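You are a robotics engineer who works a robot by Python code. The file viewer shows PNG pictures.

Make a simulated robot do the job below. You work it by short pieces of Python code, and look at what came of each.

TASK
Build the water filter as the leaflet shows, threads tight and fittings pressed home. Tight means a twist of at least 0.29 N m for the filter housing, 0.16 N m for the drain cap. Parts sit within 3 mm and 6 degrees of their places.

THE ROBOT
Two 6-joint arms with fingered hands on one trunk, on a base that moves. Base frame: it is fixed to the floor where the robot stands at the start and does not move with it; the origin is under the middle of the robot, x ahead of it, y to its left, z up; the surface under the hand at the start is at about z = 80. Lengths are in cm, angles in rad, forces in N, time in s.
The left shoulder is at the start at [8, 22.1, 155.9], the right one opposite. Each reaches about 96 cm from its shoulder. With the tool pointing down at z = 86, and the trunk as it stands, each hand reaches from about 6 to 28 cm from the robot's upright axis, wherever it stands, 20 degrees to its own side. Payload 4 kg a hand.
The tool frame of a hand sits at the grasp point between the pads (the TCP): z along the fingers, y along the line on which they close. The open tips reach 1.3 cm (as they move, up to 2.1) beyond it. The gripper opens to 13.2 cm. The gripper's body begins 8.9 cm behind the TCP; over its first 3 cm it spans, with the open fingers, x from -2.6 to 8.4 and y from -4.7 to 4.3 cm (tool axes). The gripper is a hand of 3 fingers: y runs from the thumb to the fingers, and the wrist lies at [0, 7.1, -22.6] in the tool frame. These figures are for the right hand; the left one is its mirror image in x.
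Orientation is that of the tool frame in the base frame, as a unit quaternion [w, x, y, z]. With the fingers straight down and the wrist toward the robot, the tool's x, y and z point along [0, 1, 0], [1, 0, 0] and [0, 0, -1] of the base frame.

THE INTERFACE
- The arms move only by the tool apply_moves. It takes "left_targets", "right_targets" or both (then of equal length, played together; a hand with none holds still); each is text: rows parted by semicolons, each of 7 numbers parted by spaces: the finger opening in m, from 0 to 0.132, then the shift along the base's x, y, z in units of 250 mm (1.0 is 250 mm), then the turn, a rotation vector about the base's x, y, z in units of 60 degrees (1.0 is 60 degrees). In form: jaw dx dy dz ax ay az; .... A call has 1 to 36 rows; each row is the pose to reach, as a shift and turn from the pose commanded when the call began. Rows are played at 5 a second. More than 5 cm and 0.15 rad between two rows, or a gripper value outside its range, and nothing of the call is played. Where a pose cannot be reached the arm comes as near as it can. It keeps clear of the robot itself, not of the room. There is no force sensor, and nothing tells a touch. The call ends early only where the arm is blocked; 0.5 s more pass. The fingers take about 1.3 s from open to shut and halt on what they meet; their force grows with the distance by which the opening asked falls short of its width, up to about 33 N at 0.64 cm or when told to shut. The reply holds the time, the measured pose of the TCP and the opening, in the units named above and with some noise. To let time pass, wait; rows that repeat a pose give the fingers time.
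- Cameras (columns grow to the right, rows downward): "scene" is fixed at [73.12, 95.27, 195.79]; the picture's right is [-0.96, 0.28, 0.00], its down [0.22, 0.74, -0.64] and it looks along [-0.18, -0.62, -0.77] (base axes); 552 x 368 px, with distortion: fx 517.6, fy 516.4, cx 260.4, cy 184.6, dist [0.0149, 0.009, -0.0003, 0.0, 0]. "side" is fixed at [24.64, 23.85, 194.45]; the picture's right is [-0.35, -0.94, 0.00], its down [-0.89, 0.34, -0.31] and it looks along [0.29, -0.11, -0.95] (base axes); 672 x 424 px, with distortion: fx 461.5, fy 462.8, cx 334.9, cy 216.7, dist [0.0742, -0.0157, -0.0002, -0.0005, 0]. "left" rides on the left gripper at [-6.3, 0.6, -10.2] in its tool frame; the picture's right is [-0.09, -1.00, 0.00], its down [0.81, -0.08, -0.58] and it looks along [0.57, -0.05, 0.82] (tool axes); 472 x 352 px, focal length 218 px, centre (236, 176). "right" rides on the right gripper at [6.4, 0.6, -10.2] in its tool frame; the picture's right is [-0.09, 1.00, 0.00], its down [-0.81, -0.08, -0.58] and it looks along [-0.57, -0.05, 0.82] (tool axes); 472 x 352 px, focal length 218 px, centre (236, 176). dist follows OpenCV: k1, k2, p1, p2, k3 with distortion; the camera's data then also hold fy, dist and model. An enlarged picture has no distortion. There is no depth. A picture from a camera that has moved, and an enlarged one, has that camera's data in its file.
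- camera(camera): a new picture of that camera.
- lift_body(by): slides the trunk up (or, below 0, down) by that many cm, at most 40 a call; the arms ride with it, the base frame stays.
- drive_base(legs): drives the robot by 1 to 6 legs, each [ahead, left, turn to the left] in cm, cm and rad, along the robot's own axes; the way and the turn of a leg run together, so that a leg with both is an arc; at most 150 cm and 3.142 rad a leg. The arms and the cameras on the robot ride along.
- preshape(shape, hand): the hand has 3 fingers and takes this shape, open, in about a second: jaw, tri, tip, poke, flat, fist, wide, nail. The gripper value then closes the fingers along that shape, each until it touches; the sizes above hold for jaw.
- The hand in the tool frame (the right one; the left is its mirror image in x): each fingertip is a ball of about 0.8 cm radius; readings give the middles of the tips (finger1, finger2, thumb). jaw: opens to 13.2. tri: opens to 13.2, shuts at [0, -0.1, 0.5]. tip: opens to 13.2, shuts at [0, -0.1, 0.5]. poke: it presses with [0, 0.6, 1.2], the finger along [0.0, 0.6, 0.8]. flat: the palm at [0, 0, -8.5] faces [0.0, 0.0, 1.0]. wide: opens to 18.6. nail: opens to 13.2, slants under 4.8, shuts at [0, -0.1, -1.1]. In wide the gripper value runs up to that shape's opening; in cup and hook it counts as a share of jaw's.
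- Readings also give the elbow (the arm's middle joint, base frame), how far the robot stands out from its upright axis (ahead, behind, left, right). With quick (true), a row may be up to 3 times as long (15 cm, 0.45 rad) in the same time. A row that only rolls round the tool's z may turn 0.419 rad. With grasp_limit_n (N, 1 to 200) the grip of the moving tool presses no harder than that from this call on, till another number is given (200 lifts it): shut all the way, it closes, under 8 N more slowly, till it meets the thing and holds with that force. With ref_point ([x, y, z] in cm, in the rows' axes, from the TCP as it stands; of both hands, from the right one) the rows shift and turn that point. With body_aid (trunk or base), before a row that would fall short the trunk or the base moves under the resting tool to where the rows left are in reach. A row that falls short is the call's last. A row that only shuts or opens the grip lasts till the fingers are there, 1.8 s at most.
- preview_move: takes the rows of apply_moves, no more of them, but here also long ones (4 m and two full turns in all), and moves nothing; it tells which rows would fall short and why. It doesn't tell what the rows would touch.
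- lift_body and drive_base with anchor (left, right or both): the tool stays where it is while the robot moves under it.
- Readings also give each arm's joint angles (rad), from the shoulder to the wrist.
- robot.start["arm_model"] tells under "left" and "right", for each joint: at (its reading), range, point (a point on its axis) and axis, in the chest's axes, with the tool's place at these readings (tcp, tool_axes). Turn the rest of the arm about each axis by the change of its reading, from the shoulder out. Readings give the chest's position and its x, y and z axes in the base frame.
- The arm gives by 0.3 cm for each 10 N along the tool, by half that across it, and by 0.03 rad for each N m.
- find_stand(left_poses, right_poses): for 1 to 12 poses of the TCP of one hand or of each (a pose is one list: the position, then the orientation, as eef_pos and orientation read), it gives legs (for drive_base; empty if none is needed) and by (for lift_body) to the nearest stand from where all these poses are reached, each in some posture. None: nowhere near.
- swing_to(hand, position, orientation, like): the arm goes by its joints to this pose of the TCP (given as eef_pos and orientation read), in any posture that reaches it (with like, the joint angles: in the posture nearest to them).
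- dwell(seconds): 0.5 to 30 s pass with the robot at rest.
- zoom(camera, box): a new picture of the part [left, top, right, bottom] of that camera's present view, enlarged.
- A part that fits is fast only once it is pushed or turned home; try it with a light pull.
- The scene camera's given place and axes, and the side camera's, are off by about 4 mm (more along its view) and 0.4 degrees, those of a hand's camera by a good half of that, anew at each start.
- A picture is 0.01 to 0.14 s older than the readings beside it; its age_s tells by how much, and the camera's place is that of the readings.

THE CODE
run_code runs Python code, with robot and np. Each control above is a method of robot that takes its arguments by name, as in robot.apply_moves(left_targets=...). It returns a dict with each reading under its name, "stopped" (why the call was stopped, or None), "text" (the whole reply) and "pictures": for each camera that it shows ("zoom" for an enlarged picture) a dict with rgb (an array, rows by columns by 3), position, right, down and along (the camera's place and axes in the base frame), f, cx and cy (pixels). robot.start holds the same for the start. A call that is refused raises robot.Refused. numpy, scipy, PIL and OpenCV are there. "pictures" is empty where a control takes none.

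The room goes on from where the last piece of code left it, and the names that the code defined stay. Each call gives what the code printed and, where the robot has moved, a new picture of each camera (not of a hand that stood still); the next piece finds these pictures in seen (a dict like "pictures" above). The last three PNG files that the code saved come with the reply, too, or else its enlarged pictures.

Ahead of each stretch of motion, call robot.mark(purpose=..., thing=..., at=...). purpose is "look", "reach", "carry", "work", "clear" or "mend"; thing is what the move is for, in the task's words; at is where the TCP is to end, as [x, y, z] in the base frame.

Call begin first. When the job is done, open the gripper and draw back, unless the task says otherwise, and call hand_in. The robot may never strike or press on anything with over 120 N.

Request:
begin()

```text
The code runs in /workdir/runs/start0.
clock: 0.0
left_eef_pos: [60.03, 22.13, 94.28]
left_orientation: [-0.001, 0.707, 0.707, 0.0]
left_grip_width: 13.16
left_shape: jaw
left_fingertips: [[-1.23, 7.4, 0.52], [1.16, 7.41, 0.58], [0.01, -7.4, 0.41]]
left_joint angles: [0.0, 0.677, 0.0, 0.651, 0.0, -2.023, 0.0]
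left_elbow: [34.35, 22.04, 129.14]
right_eef_pos: [60.14, -22.0, 94.28]
right_orientation: [-0.001, 0.707, 0.708, 0.0]
right_grip_width: 13.17
right_shape: jaw
right_fingertips: [[1.23, 7.36, 0.5], [-1.25, 7.44, 0.57], [-0.05, -7.47, 0.44]]
right_joint angles: [0.0, 0.675, 0.0, 0.653, 0.0, -2.023, 0.0]
right_elbow: [34.39, -21.9, 129.07]
trunk travel left (down, up): [-81.1, 2.9]
robot x, y, heading: [-0.04, -0.17, -0.003]
stands out: [72.6, 29.0, 29.3, 29.3]
chest position: [0.53, 0.05, 155.93]
chest axes: [[1.0, 0.0, -0.0036], [0.0, 1.0, 0.0], [0.0036, 0.0, 1.0]]
at 0 s; pictures: scene, right, left, side
```

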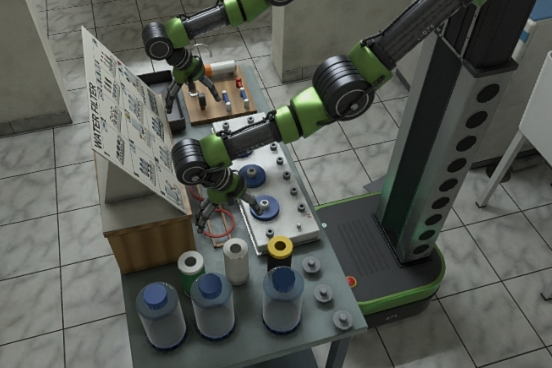

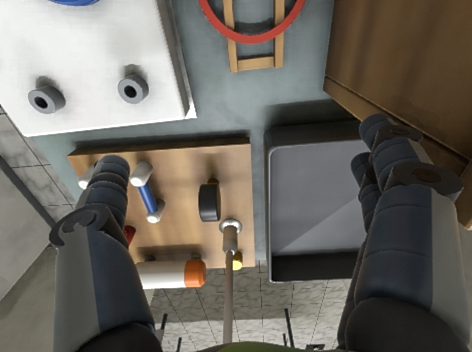

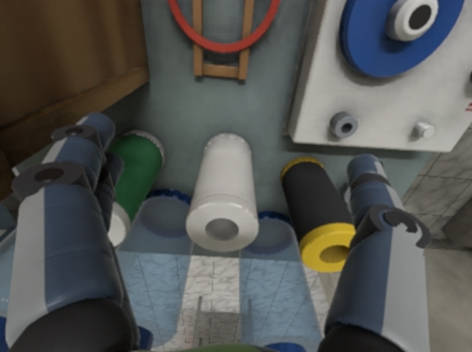

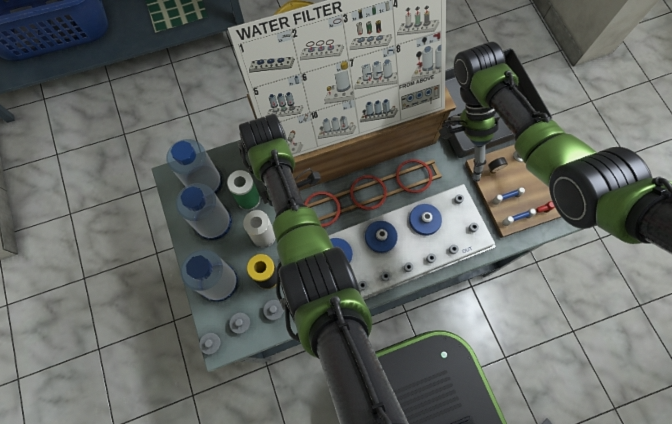

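```python
from PIL import Image
import cv2
def save(p,name,scale=1):
    im=Image.fromarray(np.asarray(p['rgb']).astype('uint8'))
    if scale!=1: im=im.resize((int(im.width*scale),int(im.height*scale)),Image.LANCZOS)
    im.save(name)
r=robot.zoom(camera='side',box=[225,0,455,155])
print(r.keys(), r['text']); print({k:v for k,v in r['pictures']['zoom'].items() if k!='rgb'}, r['pictures']['zoom']['rgb'].shape)
print(robot.start.keys())
print(robot.start['arm_model'])
```

```text
dict_keys(['stopped', 'text', '2.79 times; it has an f, cx and cy of its own', 'pictures']) 2.79 times; it has an f, cx and cy of its own
{'position': array([ 24.64,  23.85, 194.45]), 'right': array([-0.3531, -0.9356,  0.    ]), 'down': array([-0.8903,  0.336 , -0.3074]), 'along': array([ 0.2876, -0.1085, -0.9516]), 'f': 1285.4, 'cx': 321.7, 'cy': 592.7, 'age_s': 0.099} (422, 672, 3)
dict_keys(['stopped', 'text', 'clock', 'left_eef_pos', 'left_orientation', 'left_grip_width', 'left_shape', 'left_fingertips', 'left_joint angles', 'left_elbow', 'right_eef_pos', 'right_orientation', 'right_grip_width', 'right_shape', 'right_fingertips', 'right_joint angles', 'right_elbow', 'trunk travel left (down, up)', 'robot x, y, heading', 'stands out', 'chest position', 'chest axes', 'pictures', 'arm_model'])
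{'left': {'at': [0.0, 0.67649, 0.0, 0.65118, 0.0, -2.02336, 0.0], 'range': [[-1.8675, 1.8675], [-1.15192, 2.16421], [0.0, 0.0], [0.03491, 2.56563], [-2.86234, 2.86234], [-2.00713, 2.00713], [-3.00197, 3.00197]], 'point': [[7.4, 22.08, 10.4], [7.44, 22.08, 0.04], [14.52, 22.08, -8.71], [33.97, 22.08, -26.73], [43.71, 22.08, -33.01], [66.3, 22.09, -38.53], [61.83, 22.08, -43.92]], 'axis': [[-0.0036, 0.0, 1.0], [0.0, -1.0, 0.0], [0.0, 0.0, 0.0], [0.0, -1.0, 0.0], [-0.9715, 0.0, 0.2372], [0.0001, -1.0, 0.0], [0.6381, 0.0001, 0.7699]], 'slides': [False, False, False, False, False, False, False], 'tcp': [59.36, 22.08, -61.13], 'tool_axes': [[-0.0001, 1.0, 0.0], [1.0, 0.0001, 0.006], [0.006, 0.0, -1.0]]}, 'right': {'at': [0.0, 0.67579, 0.0, 0.65206, 0.0, -2.02353, 0.00017], 'range': [[-1.8675, 1.8675], [-1.15192, 2.16421], [0.0, 0.0], [0.03491, 2.56563], [-2.86234, 2.86234], [-2.00713, 2.00713], [-3.00197, 3.00197]], 'point': [[7.4, -22.08, 10.4], [7.44, -22.08, 0.04], [14.51, -22.08, -8.71], [33.95, -22.08, -26.75], [43.68, -22.08, -33.03], [66.28, -22.08, -38.54], [61.81, -22.08, -43.93]], 'axis': [[0.0036, 0.0, -1.0], [0.0, -1.0, 0.0], [0.0, 0.0, 0.0], [0.0, -1.0, 0.0], [0.9715, 0.0, -0.2371], [0.0001, -1.0, 0.0], [-0.6382, -0.0001, -0.7699]], 'slides': [False, False, False, False, False, False, False], 'tcp': [59.34, -22.08, -61.15], 'tool_axes': [[0.0, 1.0, -0.0001], [1.0, 0.0, 0.006], [0.006, -0.0001, -1.0]]}}
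at 0 s; pictures: 002_zoom.png
```

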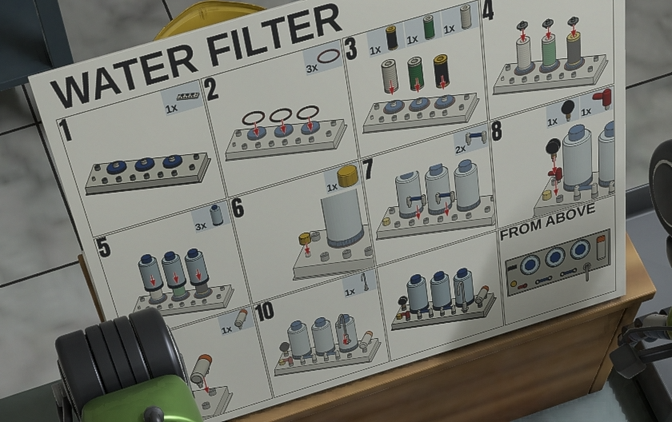

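```python
def Z(cam,box,name=None,scale=1):
    r=robot.zoom(camera=cam,box=box); p=r['pictures']['zoom']
    if name: save(p,name,scale)
    return p
Z('side',[235,10,347,80],'a.png',1.6)
Z('side',[335,-0,447,70],'b.png',1.6)
Z('side',[245,60,357,130],'c.png',1.6)
```

```text
at 0 s; pictures: a.png, b.png, c.png
```

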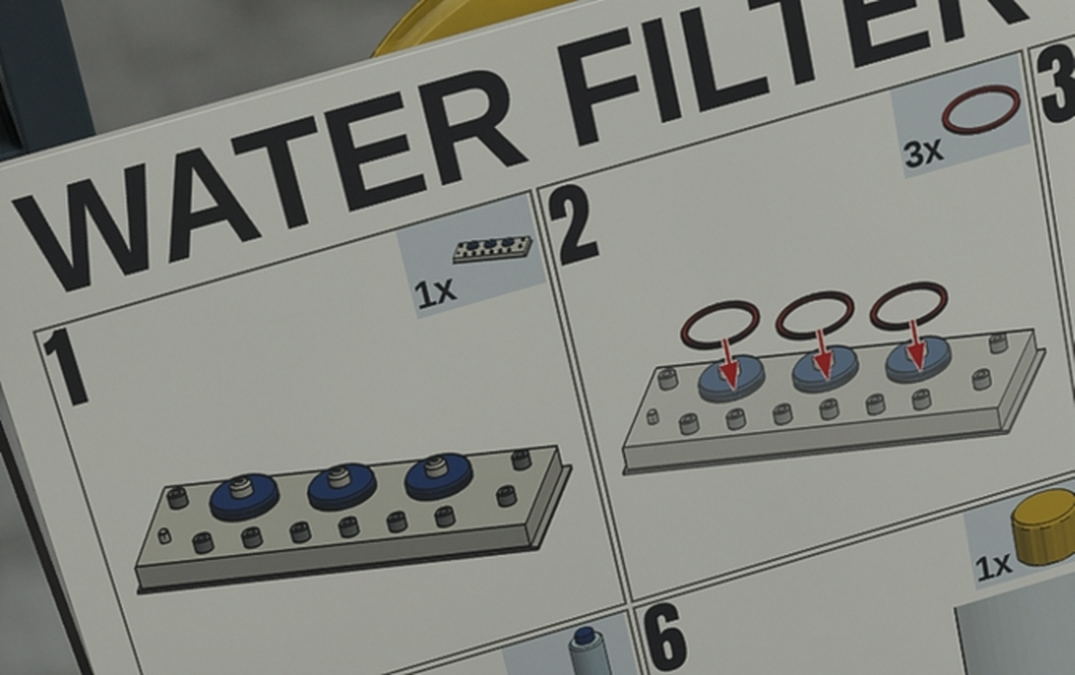

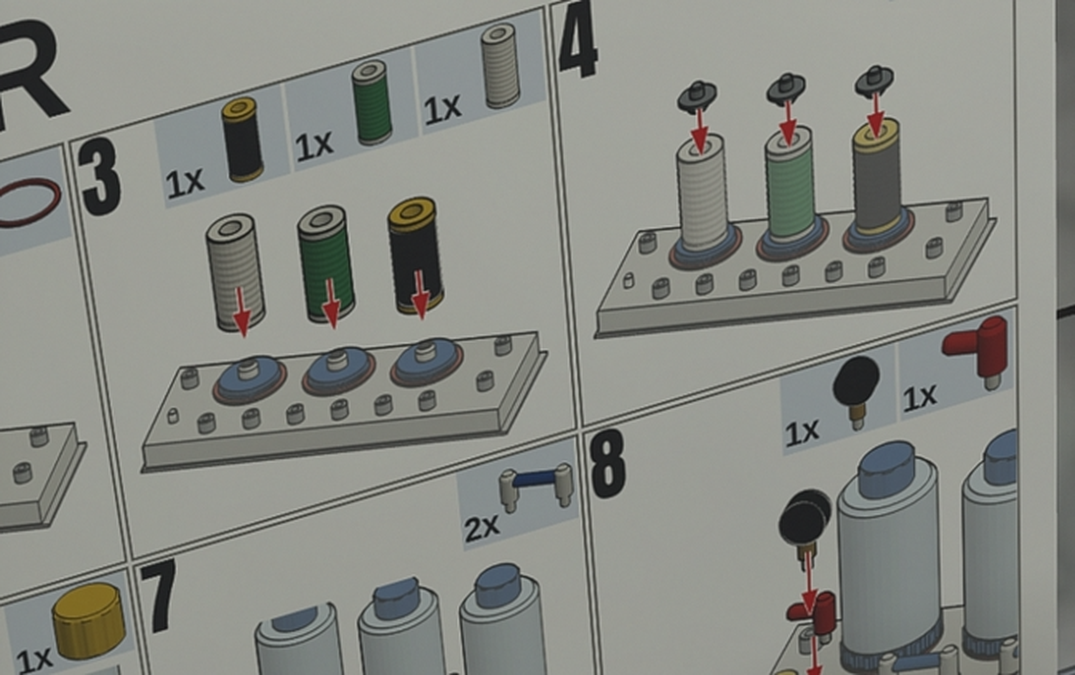

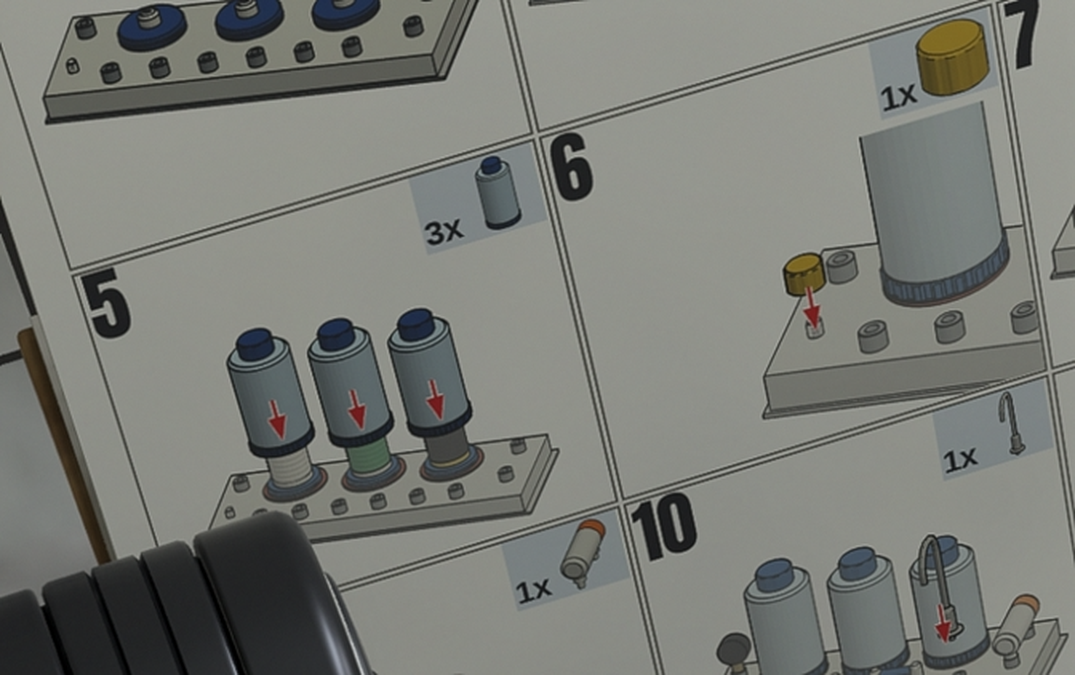

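```python
Z('side',[340,40,452,110],'a.png',1.6)
Z('side',[340,70,452,140],'b.png',1.6)
Z('side',[265,90,377,160],'c.png',1.6)
```

```text
at 0 s; pictures: a.png, b.png, c.png
```

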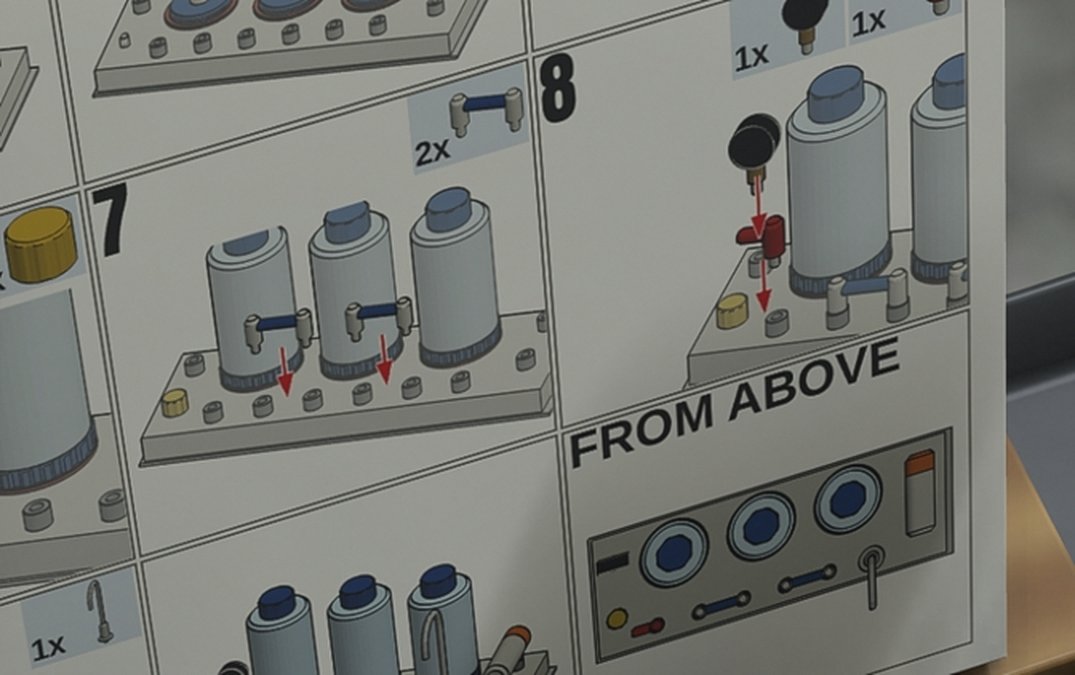

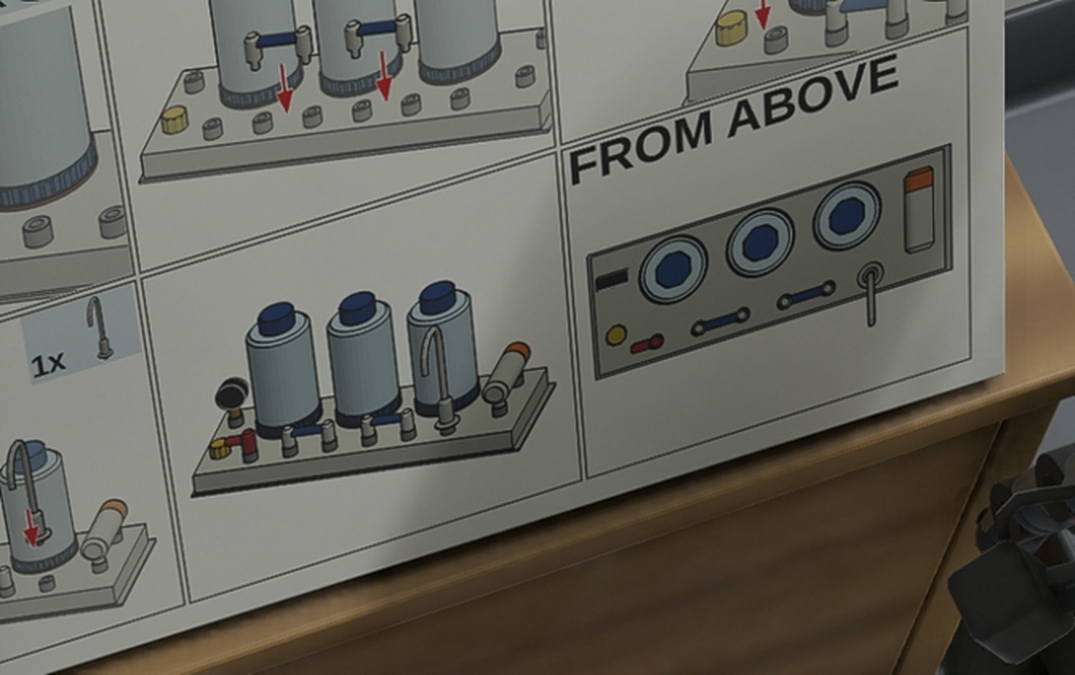

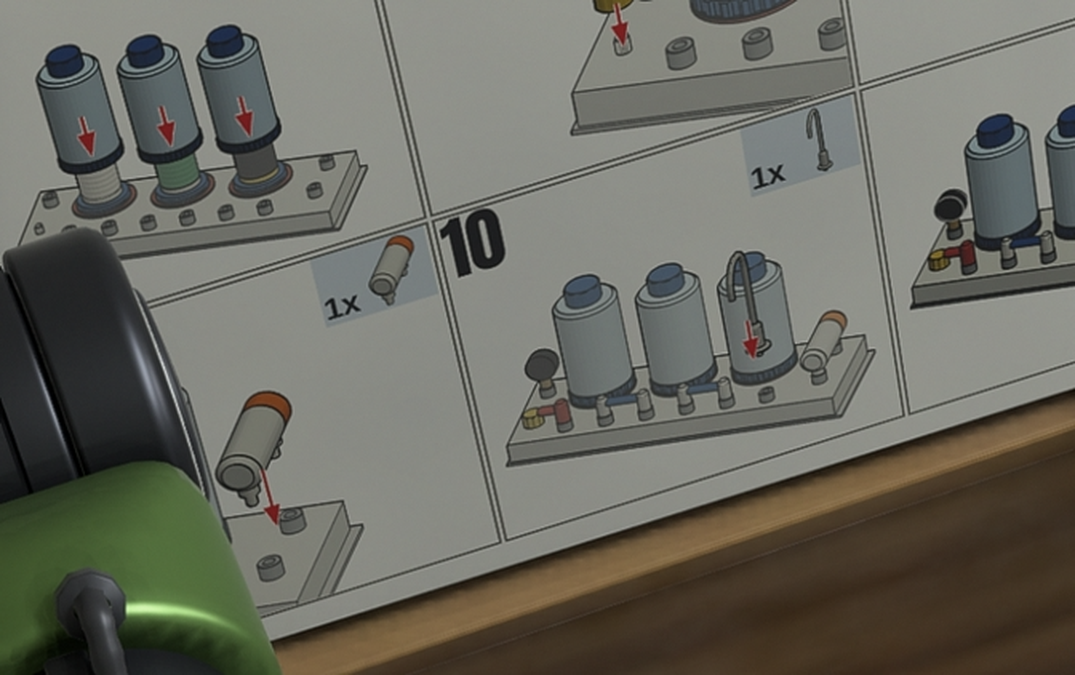

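```python
Z('side',[310,150,510,290],'a.png',1.6)
Z('side',[440,90,600,250],'b.png',1.6)
Z('side',[140,130,340,380],'c.png',1.6)
```

```text
at 0 s; pictures: a.png, b.png, c.png
```

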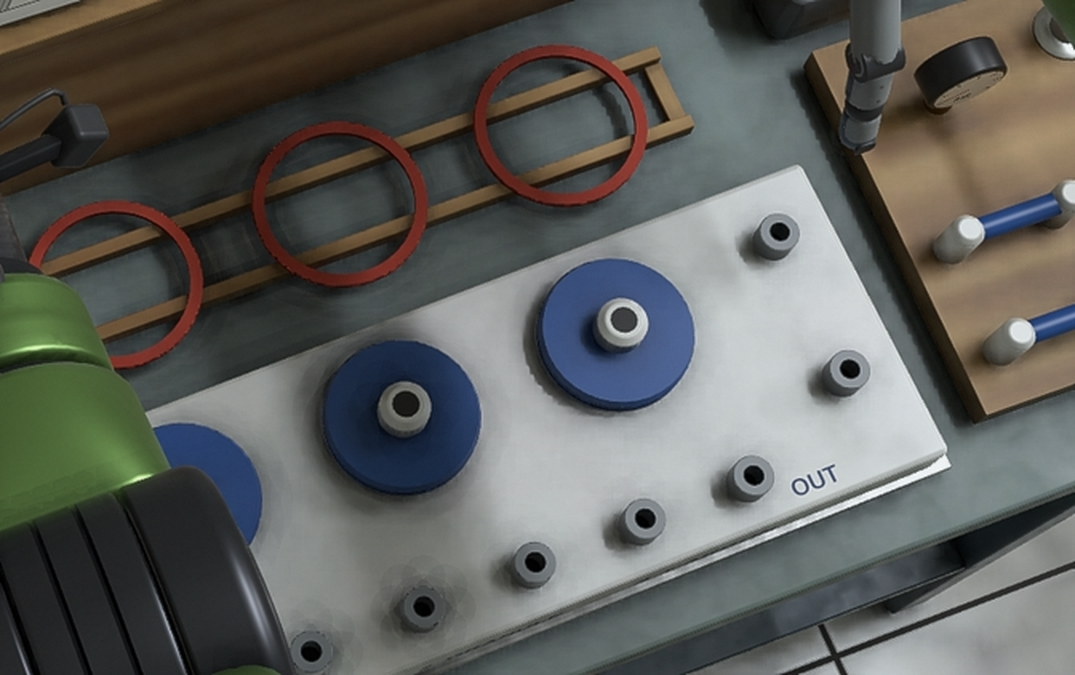

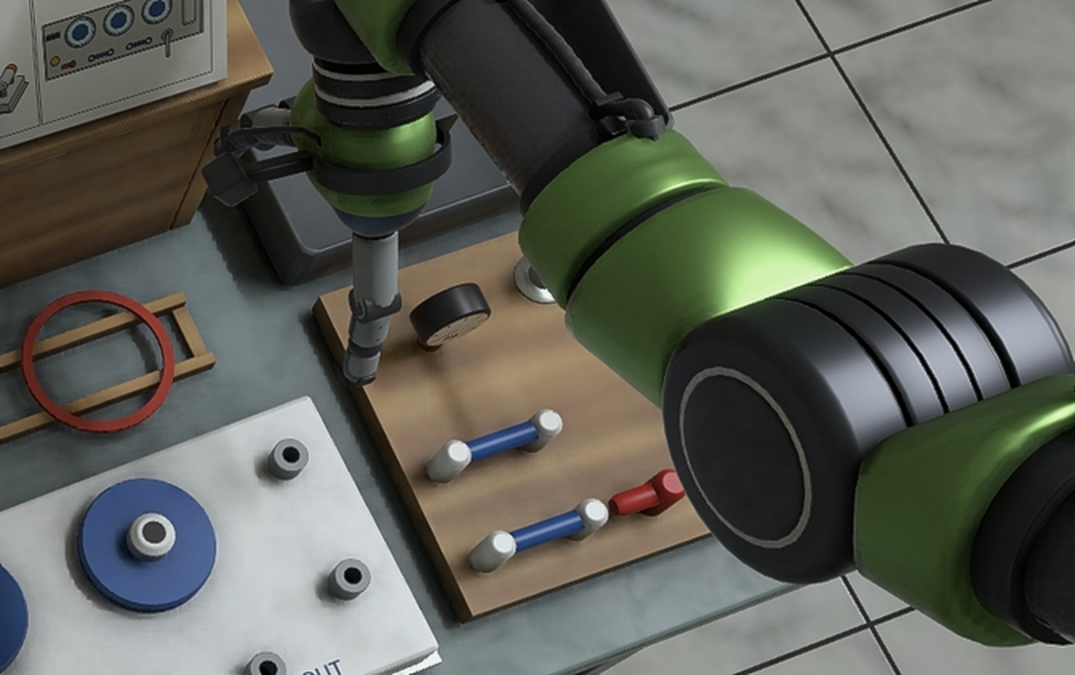

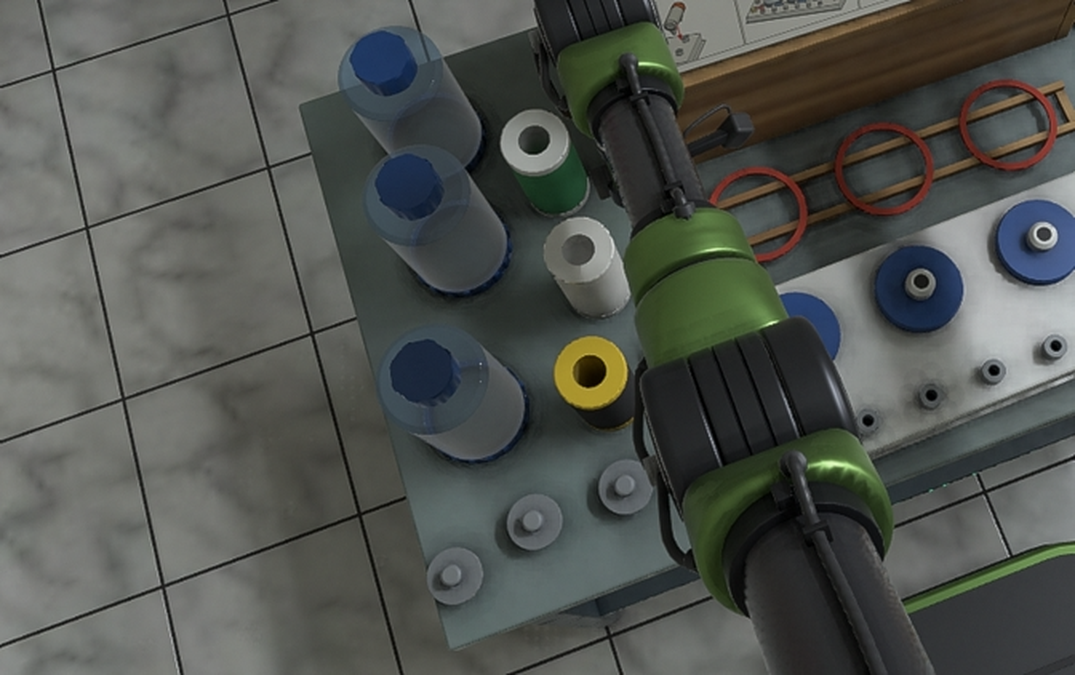

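```python
Z('scene',[150,30,290,130],'a.png',1.8)
Z('scene',[170,110,350,270],'b.png',1.8)
Z('scene',[120,220,380,368],'c.png',1.8)
```

```text
at 0 s; pictures: a.png, b.png, c.png
```

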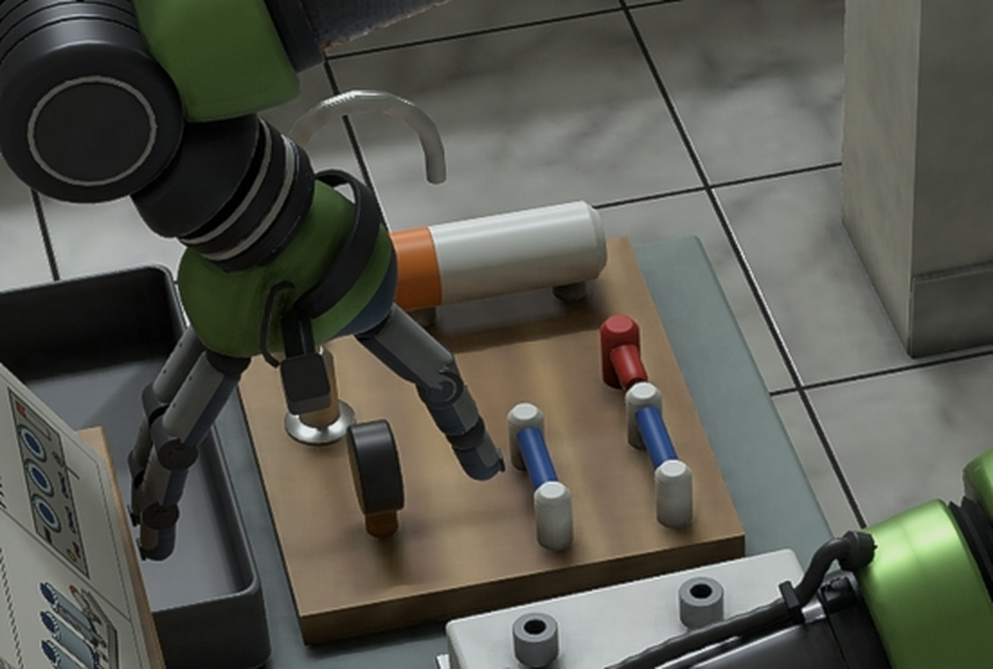

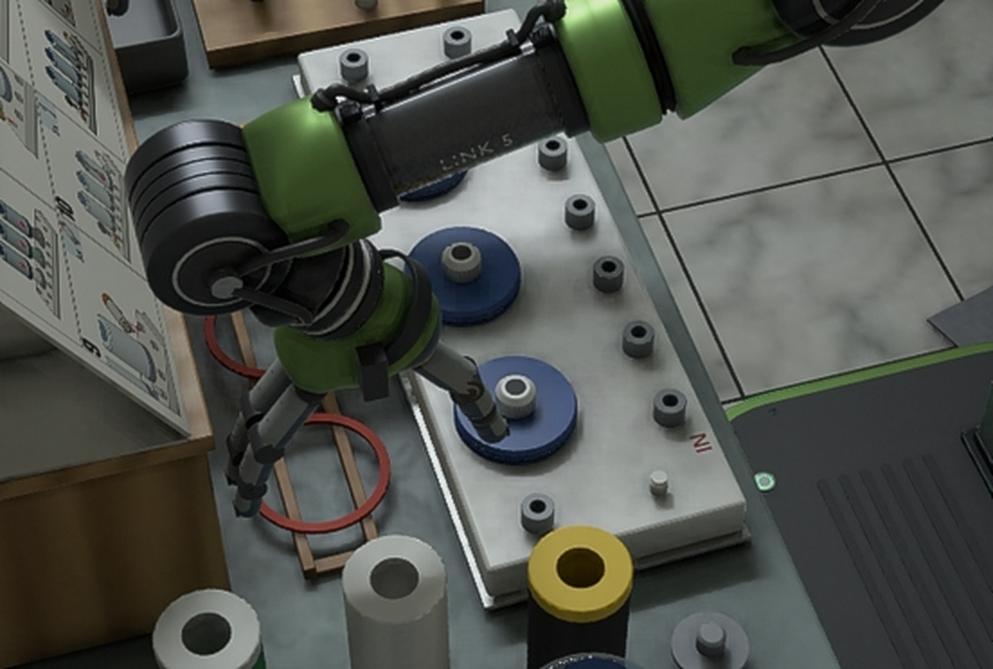

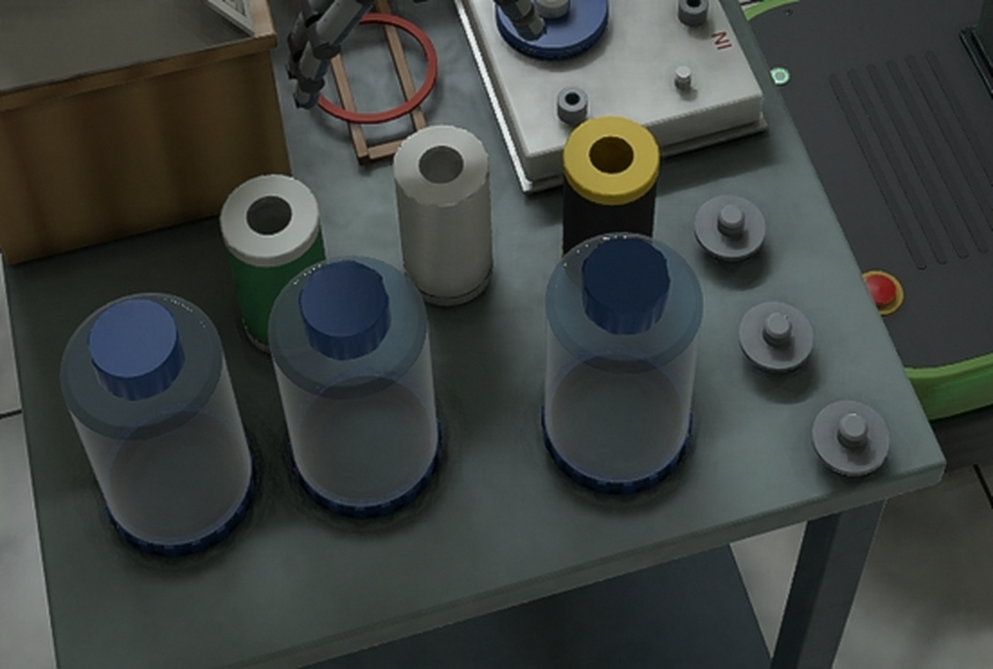

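```python
for c in ['left','right','side','scene']:
    p=robot.start['pictures'][c]; print(c,{k:v for k,v in p.items() if k!='rgb'})
Z('right',[0,0,472,352],'a.png',2.2)
Z('right',[60,130,300,320],'b.png',2.2)
Z('left',[0,0,472,352],'c.png',2.2)
```

```text
left {'position': array([ 60.6 ,  15.63, 104.58]), 'right': array([-0.9957, -0.0931, -0.    ]), 'down': array([-0.0761,  0.8145,  0.5752]), 'along': array([-0.0535,  0.5727, -0.818 ]), 'f': 217.8, 'cx': 236.0, 'cy': 176.0, 'age_s': 0.043}
right {'position': array([ 60.54, -15.78, 104.41]), 'right': array([ 0.9957, -0.0927, -0.0023]), 'down': array([-0.0746, -0.8149,  0.5749]), 'along': array([-0.0551, -0.5722, -0.8183]), 'f': 217.8, 'cx': 236.0, 'cy': 176.0, 'age_s': 0.029}
side {'position': array([ 24.64,  23.85, 194.45]), 'right': array([-0.3531, -0.9356,  0.    ]), 'down': array([-0.8903,  0.336 , -0.3074]), 'along': array([ 0.2876, -0.1085, -0.9516]), 'f': 461.5, 'cx': 334.9, 'cy': 216.7, 'fy': 462.8, 'dist': array([ 0.0742, -0.0157, -0.0002, -0.0005,  0.    ]), 'model': 'radial', 'age_s': 0.099}
scene {'position': array([ 73.12,  95.27, 195.79]), 'right': array([-0.9596,  0.2815,  0.    ]), 'down': array([ 0.2159,  0.7359, -0.6418]), 'along': array([-0.1807, -0.6158, -0.7669]), 'f': 517.6, 'cx': 260.4, 'cy': 184.6, 'fy': 516.4, 'dist': array([ 0.0149,  0.009 , -0.0003,  0.    ,  0.    ]), 'model': 'radial', 'age_s': 0.095}
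at 0 s; pictures: a.png, b.png, c.png
```

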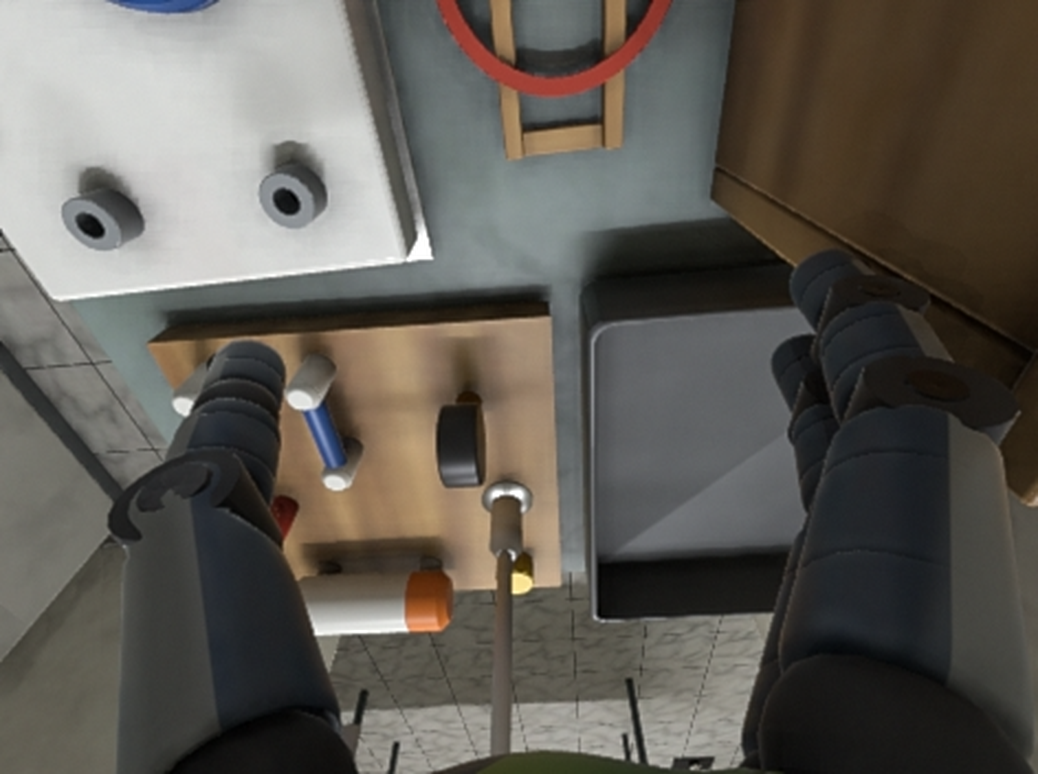

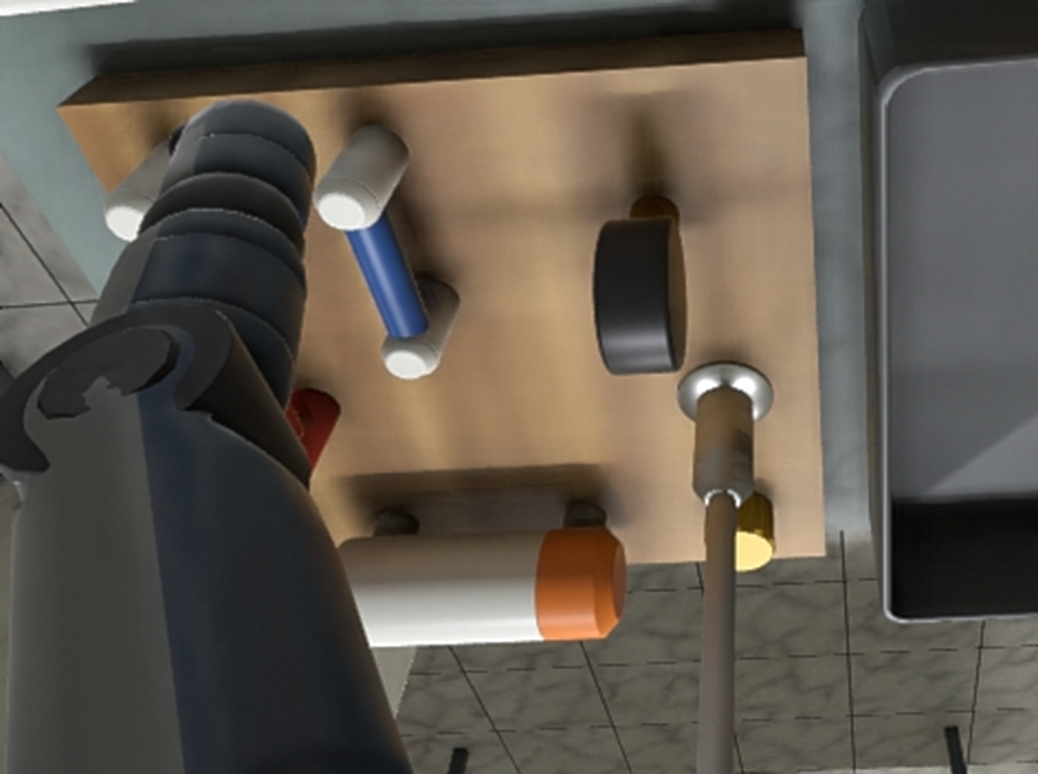

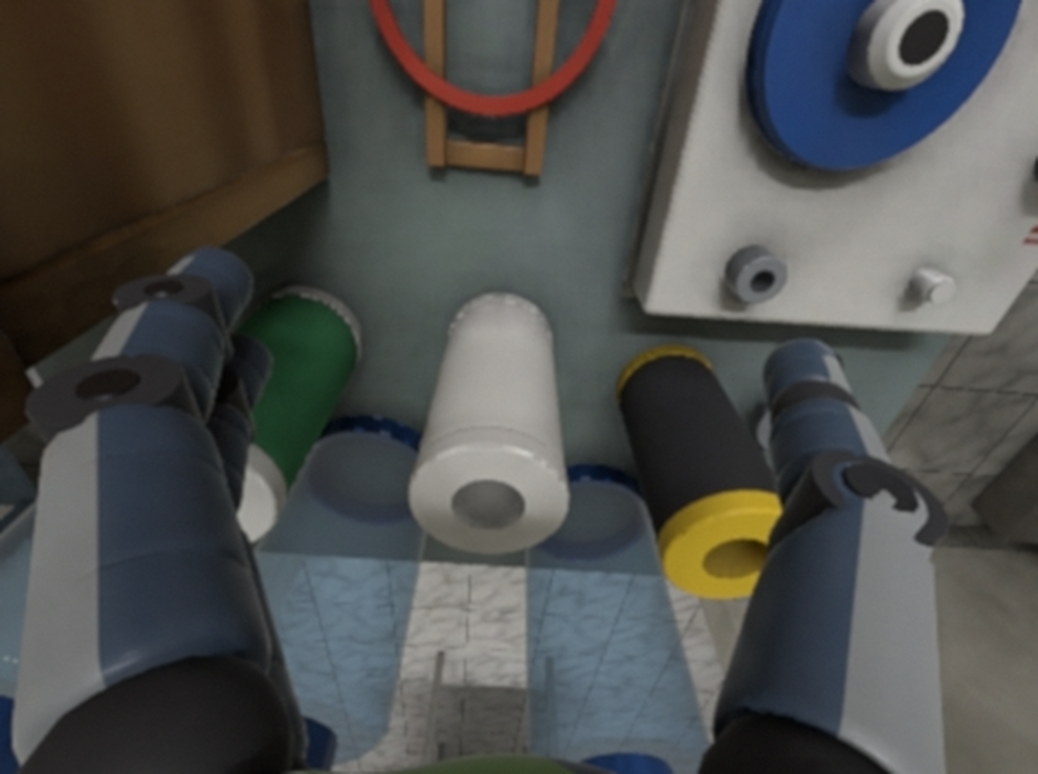

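```python
lib = r'''
import numpy as np, cv2
from PIL import Image, ImageDraw
from scipy.spatial.transform import Rotation as Rot
from scipy.optimize import least_squares
np.set_printoptions(precision=2,suppress=True,linewidth=160)
def Rcam(p):
    M=np.array([p['right'],p['down'],p['along']],float).T
    U,_,V=np.linalg.svd(M); return U@V
def ray(p,u,v):
    if 'dist' in p:
        K=np.array([[p['f'],0,p['cx']],[0,p['fy'],p['cy']],[0,0,1.]])
        x,y=cv2.undistortPoints(np.array([[[u,v]]],float),K,np.array(p['dist'],float))[0,0]
    else: x,y=(u-p['cx'])/p['f'],(v-p['cy'])/p['f']
    d=Rcam(p)@np.array([x,y,1.]); return np.array(p['position'],float),d/np.linalg.norm(d)
def proj(p,X):
    X=np.atleast_2d(np.array(X,float)); c=(X-p['position'])@Rcam(p)
    x,y=c[:,0]/c[:,2],c[:,1]/c[:,2]
    if 'dist' in p:
        k1,k2,p1,p2,k3=p['dist']; r2=x*x+y*y; g=1+k1*r2+k2*r2*r2+k3*r2**3
        x,y=x*g+2*p1*x*y+p2*(r2+2*x*x),y*g+p1*(r2+2*y*y)+2*p2*x*y
    return np.c_[p['f']*x+p['cx'],p.get('fy',p['f'])*y+p['cy']]
def onz(p,u,v,z):
    o,d=ray(p,u,v); return o+d*(z-o[2])/d[2]
def tri(obs):
    A=np.zeros((3,3));b=np.zeros(3);rs=[ray(*o) for o in obs]
    for o,d in rs:
        M=np.eye(3)-np.outer(d,d);A+=M;b+=M@o
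    X=np.linalg.solve(A,b)
    return X,np.array([np.linalg.norm(np.cross(X-o,d)) for o,d in rs])
def scaled(p,s):
    q=dict(p); im=np.asarray(p['rgb']).astype('uint8')
    q['rgb']=cv2.resize(im,None,fx=s,fy=s,interpolation=cv2.INTER_CUBIC)
    q['f']=p['f']*s; q['cx']=(p['cx']+.5)*s-.5; q['cy']=(p['cy']+.5)*s-.5
    if 'fy' in p: q['fy']=p['fy']*s
    return q
def show(p,name,pts=None,curves=None,gain=1.0):
    a=np.asarray(p['rgb']).astype(float)
    if gain!=1.0: a=255*(a/255)**(1/gain)
    im=Image.fromarray(a.clip(0,255).astype('uint8')); d=ImageDraw.Draw(im)
    if pts is not None:
        for u,v in proj(p,pts):
            d.line([u-5,v,u+5,v],fill=(255,0,255)); d.line([u,v-5,u,v+5],fill=(255,0,255))
    for c in (curves or []):
        for u,v in proj(p,c): d.point([round(u),round(v)],fill=(0,255,0))
    im.save(name)
def circ(c,r,n=120):
    t=np.linspace(0,2*np.pi,n,endpoint=False); return np.array(c,float)+r*np.c_[np.cos(t),np.sin(t),0*t]
'''
open('lib.py','w').write(lib); exec(lib)
P={}
def Z(cam,box,key=None,s=1):
    p=robot.zoom(camera=cam,box=[int(round(b)) for b in box])['pictures']['zoom']
    if s!=1: p=scaled(p,s)
    if key: P[key]=p
    return p
S0=robot.start['pictures']
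# rough triangulation from the earlier enlargements
a=Z('side',[310,150,510,290],'s_a',1.6); b=Z('scene',[170,110,350,270],'c_b',1.8); c=Z('scene',[150,30,290,130],'c_a',1.8)
e=Z('right',[0,0,472,352],'r0',2.2); l=Z('left',[0,0,472,352],'l0',2.2)
for k,o in dict(s6=[(a,752,475),(b,553,148)],s5=[(a,645,518),(b,580,206)],s4=[(a,536,562),(b,608,268)],s3=[(a,424,606),(b,638,334)],
   rb=[(a,780,231),(b,354,60),(e,286,200)],rf=[(a,850,369),(b,457,38),(e,89,226)],n2=[(a,405,402),(b,461,253)],n1=[(b,515,387),(l,924,37)],g=[(b,537,507),(l,762,280)],dr=[(b,659,478),(l,938,289)]).items():
    print(k,*tri(o))
```

```text
s6 [ 39.   -12.89  80.76] [1.95 1.95]
s5 [38.88 -6.77 80.68] [1.97 1.97]
s4 [38.77 -0.63 80.49] [1.97 1.97]
s3 [38.68  5.64 80.37] [1.99 1.99]
rb [ 50.98 -19.53  85.52] [0.2  0.43 0.26]
rf [ 42.96 -19.73  85.43] [0.23 0.35 0.17]
n2 [48.81  2.77 87.88] [0.22 0.22]
n1 [48.32 14.06 86.7 ] [0.18 0.18]
g [49.48 22.5  85.47] [0.22 0.22]
dr [41.38 22.32 85.02] [0.23 0.23]
at 0 s; pictures: 020_zoom.png, 021_zoom.png, 022_zoom.png
```

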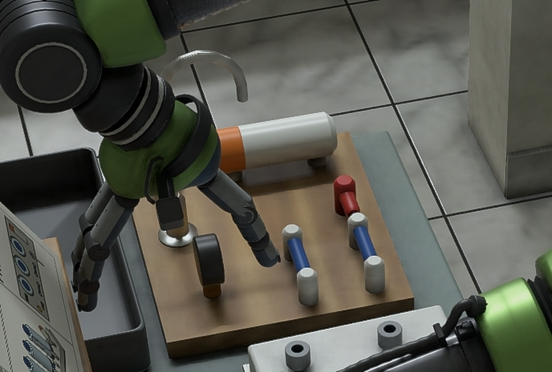

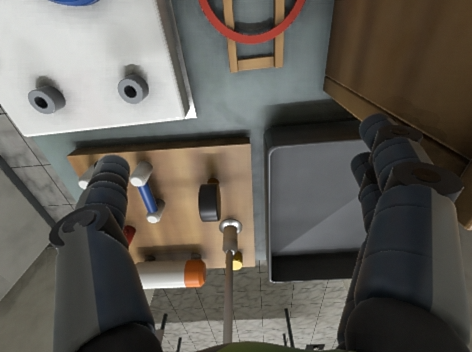

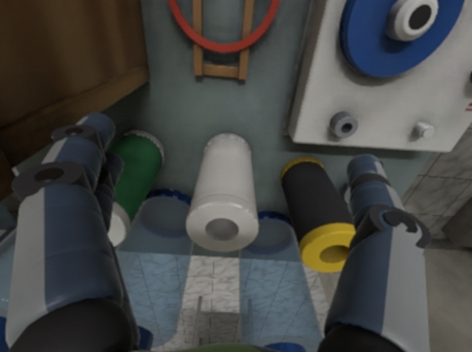

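```python
import os,glob
def Zat(cam,X,mag=6,p0=None,key=None,s=1):
    p0=p0 or (S0[cam] if cam in('side','scene') else CUR[cam])
    u,v=proj(p0,X)[0]; H,W=p0['rgb'].shape[:2]; w,h=W/mag/2,H/mag/2
    u=min(max(u,w),W-w); v=min(max(v,h),H-h)
    return Z(cam,[u-w,v-h,u+w,v+h],key,s)
CUR=dict(S0)
def hole(p,X,rad=0.45,dbg=False):
    # dark hole near projection of X: returns ellipse centre, axes
    u,v=proj(p,X)[0]; dist=np.linalg.norm(np.array(X)-p['position']); rp=rad*p['f']/dist
    g=cv2.GaussianBlur(np.asarray(p['rgb']).astype(np.float32).mean(2),(0,0),0.7)
    R=int(rp*3+4); x0,y0=max(0,int(u-R)),max(0,int(v-R)); sub=g[y0:int(v+R),x0:int(u+R)]
    sm=cv2.GaussianBlur(sub,(0,0),rp*.4); j,i=np.unravel_index(sm.argmin(),sm.shape); c=np.array([i+x0,j+y0],float)
    from scipy.ndimage import map_coordinates
    for it in range(3):
        pts=[]
        for t in np.linspace(0,2*np.pi,48,endpoint=False):
            rr=np.arange(rp*.3,rp*1.6,.1); val=map_coordinates(g,[c[1]+rr*np.sin(t),c[0]+rr*np.cos(t)],order=3,mode='nearest')
            k=np.argmax(np.gradient(val)); pts.append(c+rr[k]*np.array([np.cos(t),np.sin(t)]))
        pts=np.array(pts,np.float32); el=cv2.fitEllipse(pts); c=np.array(el[0])
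    return c,np.array(el[1])*dist/p['f']
G={'rb':[50.98,-19.53,85.5],'rf':[42.96,-19.73,85.5],'g':[49.48,22.5,85.5],'n1':[48.4,14.06,86.9],'n2':[48.6,2.7,86.9],'n3':[48.9,-8.8,86.9]}
for i in range(6): G['s%d'%(6-i)]=list(onz(P['s_a'],752,475,85.5)+i*(onz(P['s_a'],424,606,85.5)-onz(P['s_a'],752,475,85.5))/3)
G['n2']=list(onz(P['s_a'],405,402,86.9));G['n3']=list(onz(P['s_a'],623,319,86.9))
vis={'side':['rb','rf','s6','s5','s4','s3','s2','n2','n3'],'scene':['rb','rf','g','n1','n2','s1','s2','s3','s4','s5'],'left':['g','n1'],'right':['rb','rf']}
OBS=[]; tiles=[]
for cam,ks in vis.items():
    for k in ks:
        p=Zat(cam,G[k],6); c,ax=hole(p,G[k],0.6 if k[0]=='n' else 0.42)
        OBS.append((cam,k,p,c)); print(cam,k,c,ax,onz(p,*c,G[k][2]))
        R=int(2*p['f']/np.linalg.norm(np.array(G[k])-p['position']))
        t=cv2.getRectSubPix(np.asarray(p['rgb']).astype('uint8'),(2*R+1,2*R+1),tuple(c)); t=cv2.resize(t,(161,161),interpolation=cv2.INTER_CUBIC); cv2.drawMarker(t,(80,80),(255,0,255),0,7); tiles.append(t)
while len(tiles)%6: tiles.append(tiles[0]*0)
Image.fromarray(np.vstack([np.hstack(tiles[i:i+6]) for i in range(0,len(tiles),6)])).save('a.png')
```

```text
side rb [336.25 207.82] [0.99 1.1 ] [ 51.16 -19.51  85.5 ]
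side rf [334.47 207.81] [1.   1.12] [ 43.16 -19.64  85.5 ]
side s6 [339.62 211.2 ] [1.01 1.11] [ 39.84 -12.71  85.5 ]
side s5 [341.54 210.78] [1.01 1.09] [39.74 -6.72 85.5 ]
side s4 [336.21 211.43] [1.03 1.08] [39.63 -0.71 85.5 ]
side s3 [335.51 212.38] [1.03 1.07] [39.54  5.28 85.5 ]
side s2 [333.57 214.38] [1.04 1.06] [39.44 11.28 85.5 ]
side n2 [316.65 251.97] [0.97 1.57] [47.84  3.84 86.9 ]
side n3 [300.53 233.14] [1.38 1.76] [49.04 -7.76 86.9 ]
scene rb [286.11 181.16] [0.71 1.04] [ 50.48 -19.84  85.5 ]
scene rf [285.17 179.24] [0.7  1.03] [ 42.49 -20.    85.5 ]
scene g [281.13 183.24] [0.85 1.04] [49.21 22.44 85.5 ]
scene n1 [294.94 231.84] [1.23 1.72] [48.22 16.75 86.9 ]
scene n2 [285.31 221.33] [1.29 1.4 ] [49.35  4.56 86.9 ]
scene s1 [291.16 178.22] [0.81 1.04] [38.63 16.93 85.5 ]
scene s2 [287.71 178.86] [0.8  1.03] [38.73 10.94 85.5 ]
scene s3 [286.31 178.11] [0.77 1.03] [38.84  4.93 85.5 ]
scene s4 [287.7  175.97] [0.75 1.03] [38.94 -1.07 85.5 ]
scene s5 [290.43 178.13] [0.73 1.03] [39.06 -7.07 85.5 ]
left g [223.71 180.13] [1.02 1.26] [49.63 22.58 85.5 ]
left n1 [182.13 136.73] [1.48 1.69] [48.73 14.53 86.9 ]
right rb [262.47 167.33] [0.59 1.44] [ 51.4  -19.43  85.5 ]
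right rf [258.65 189.48] [1.08 1.17] [ 43.4  -19.95  85.5 ]
at 0 s; pictures: a.png
```

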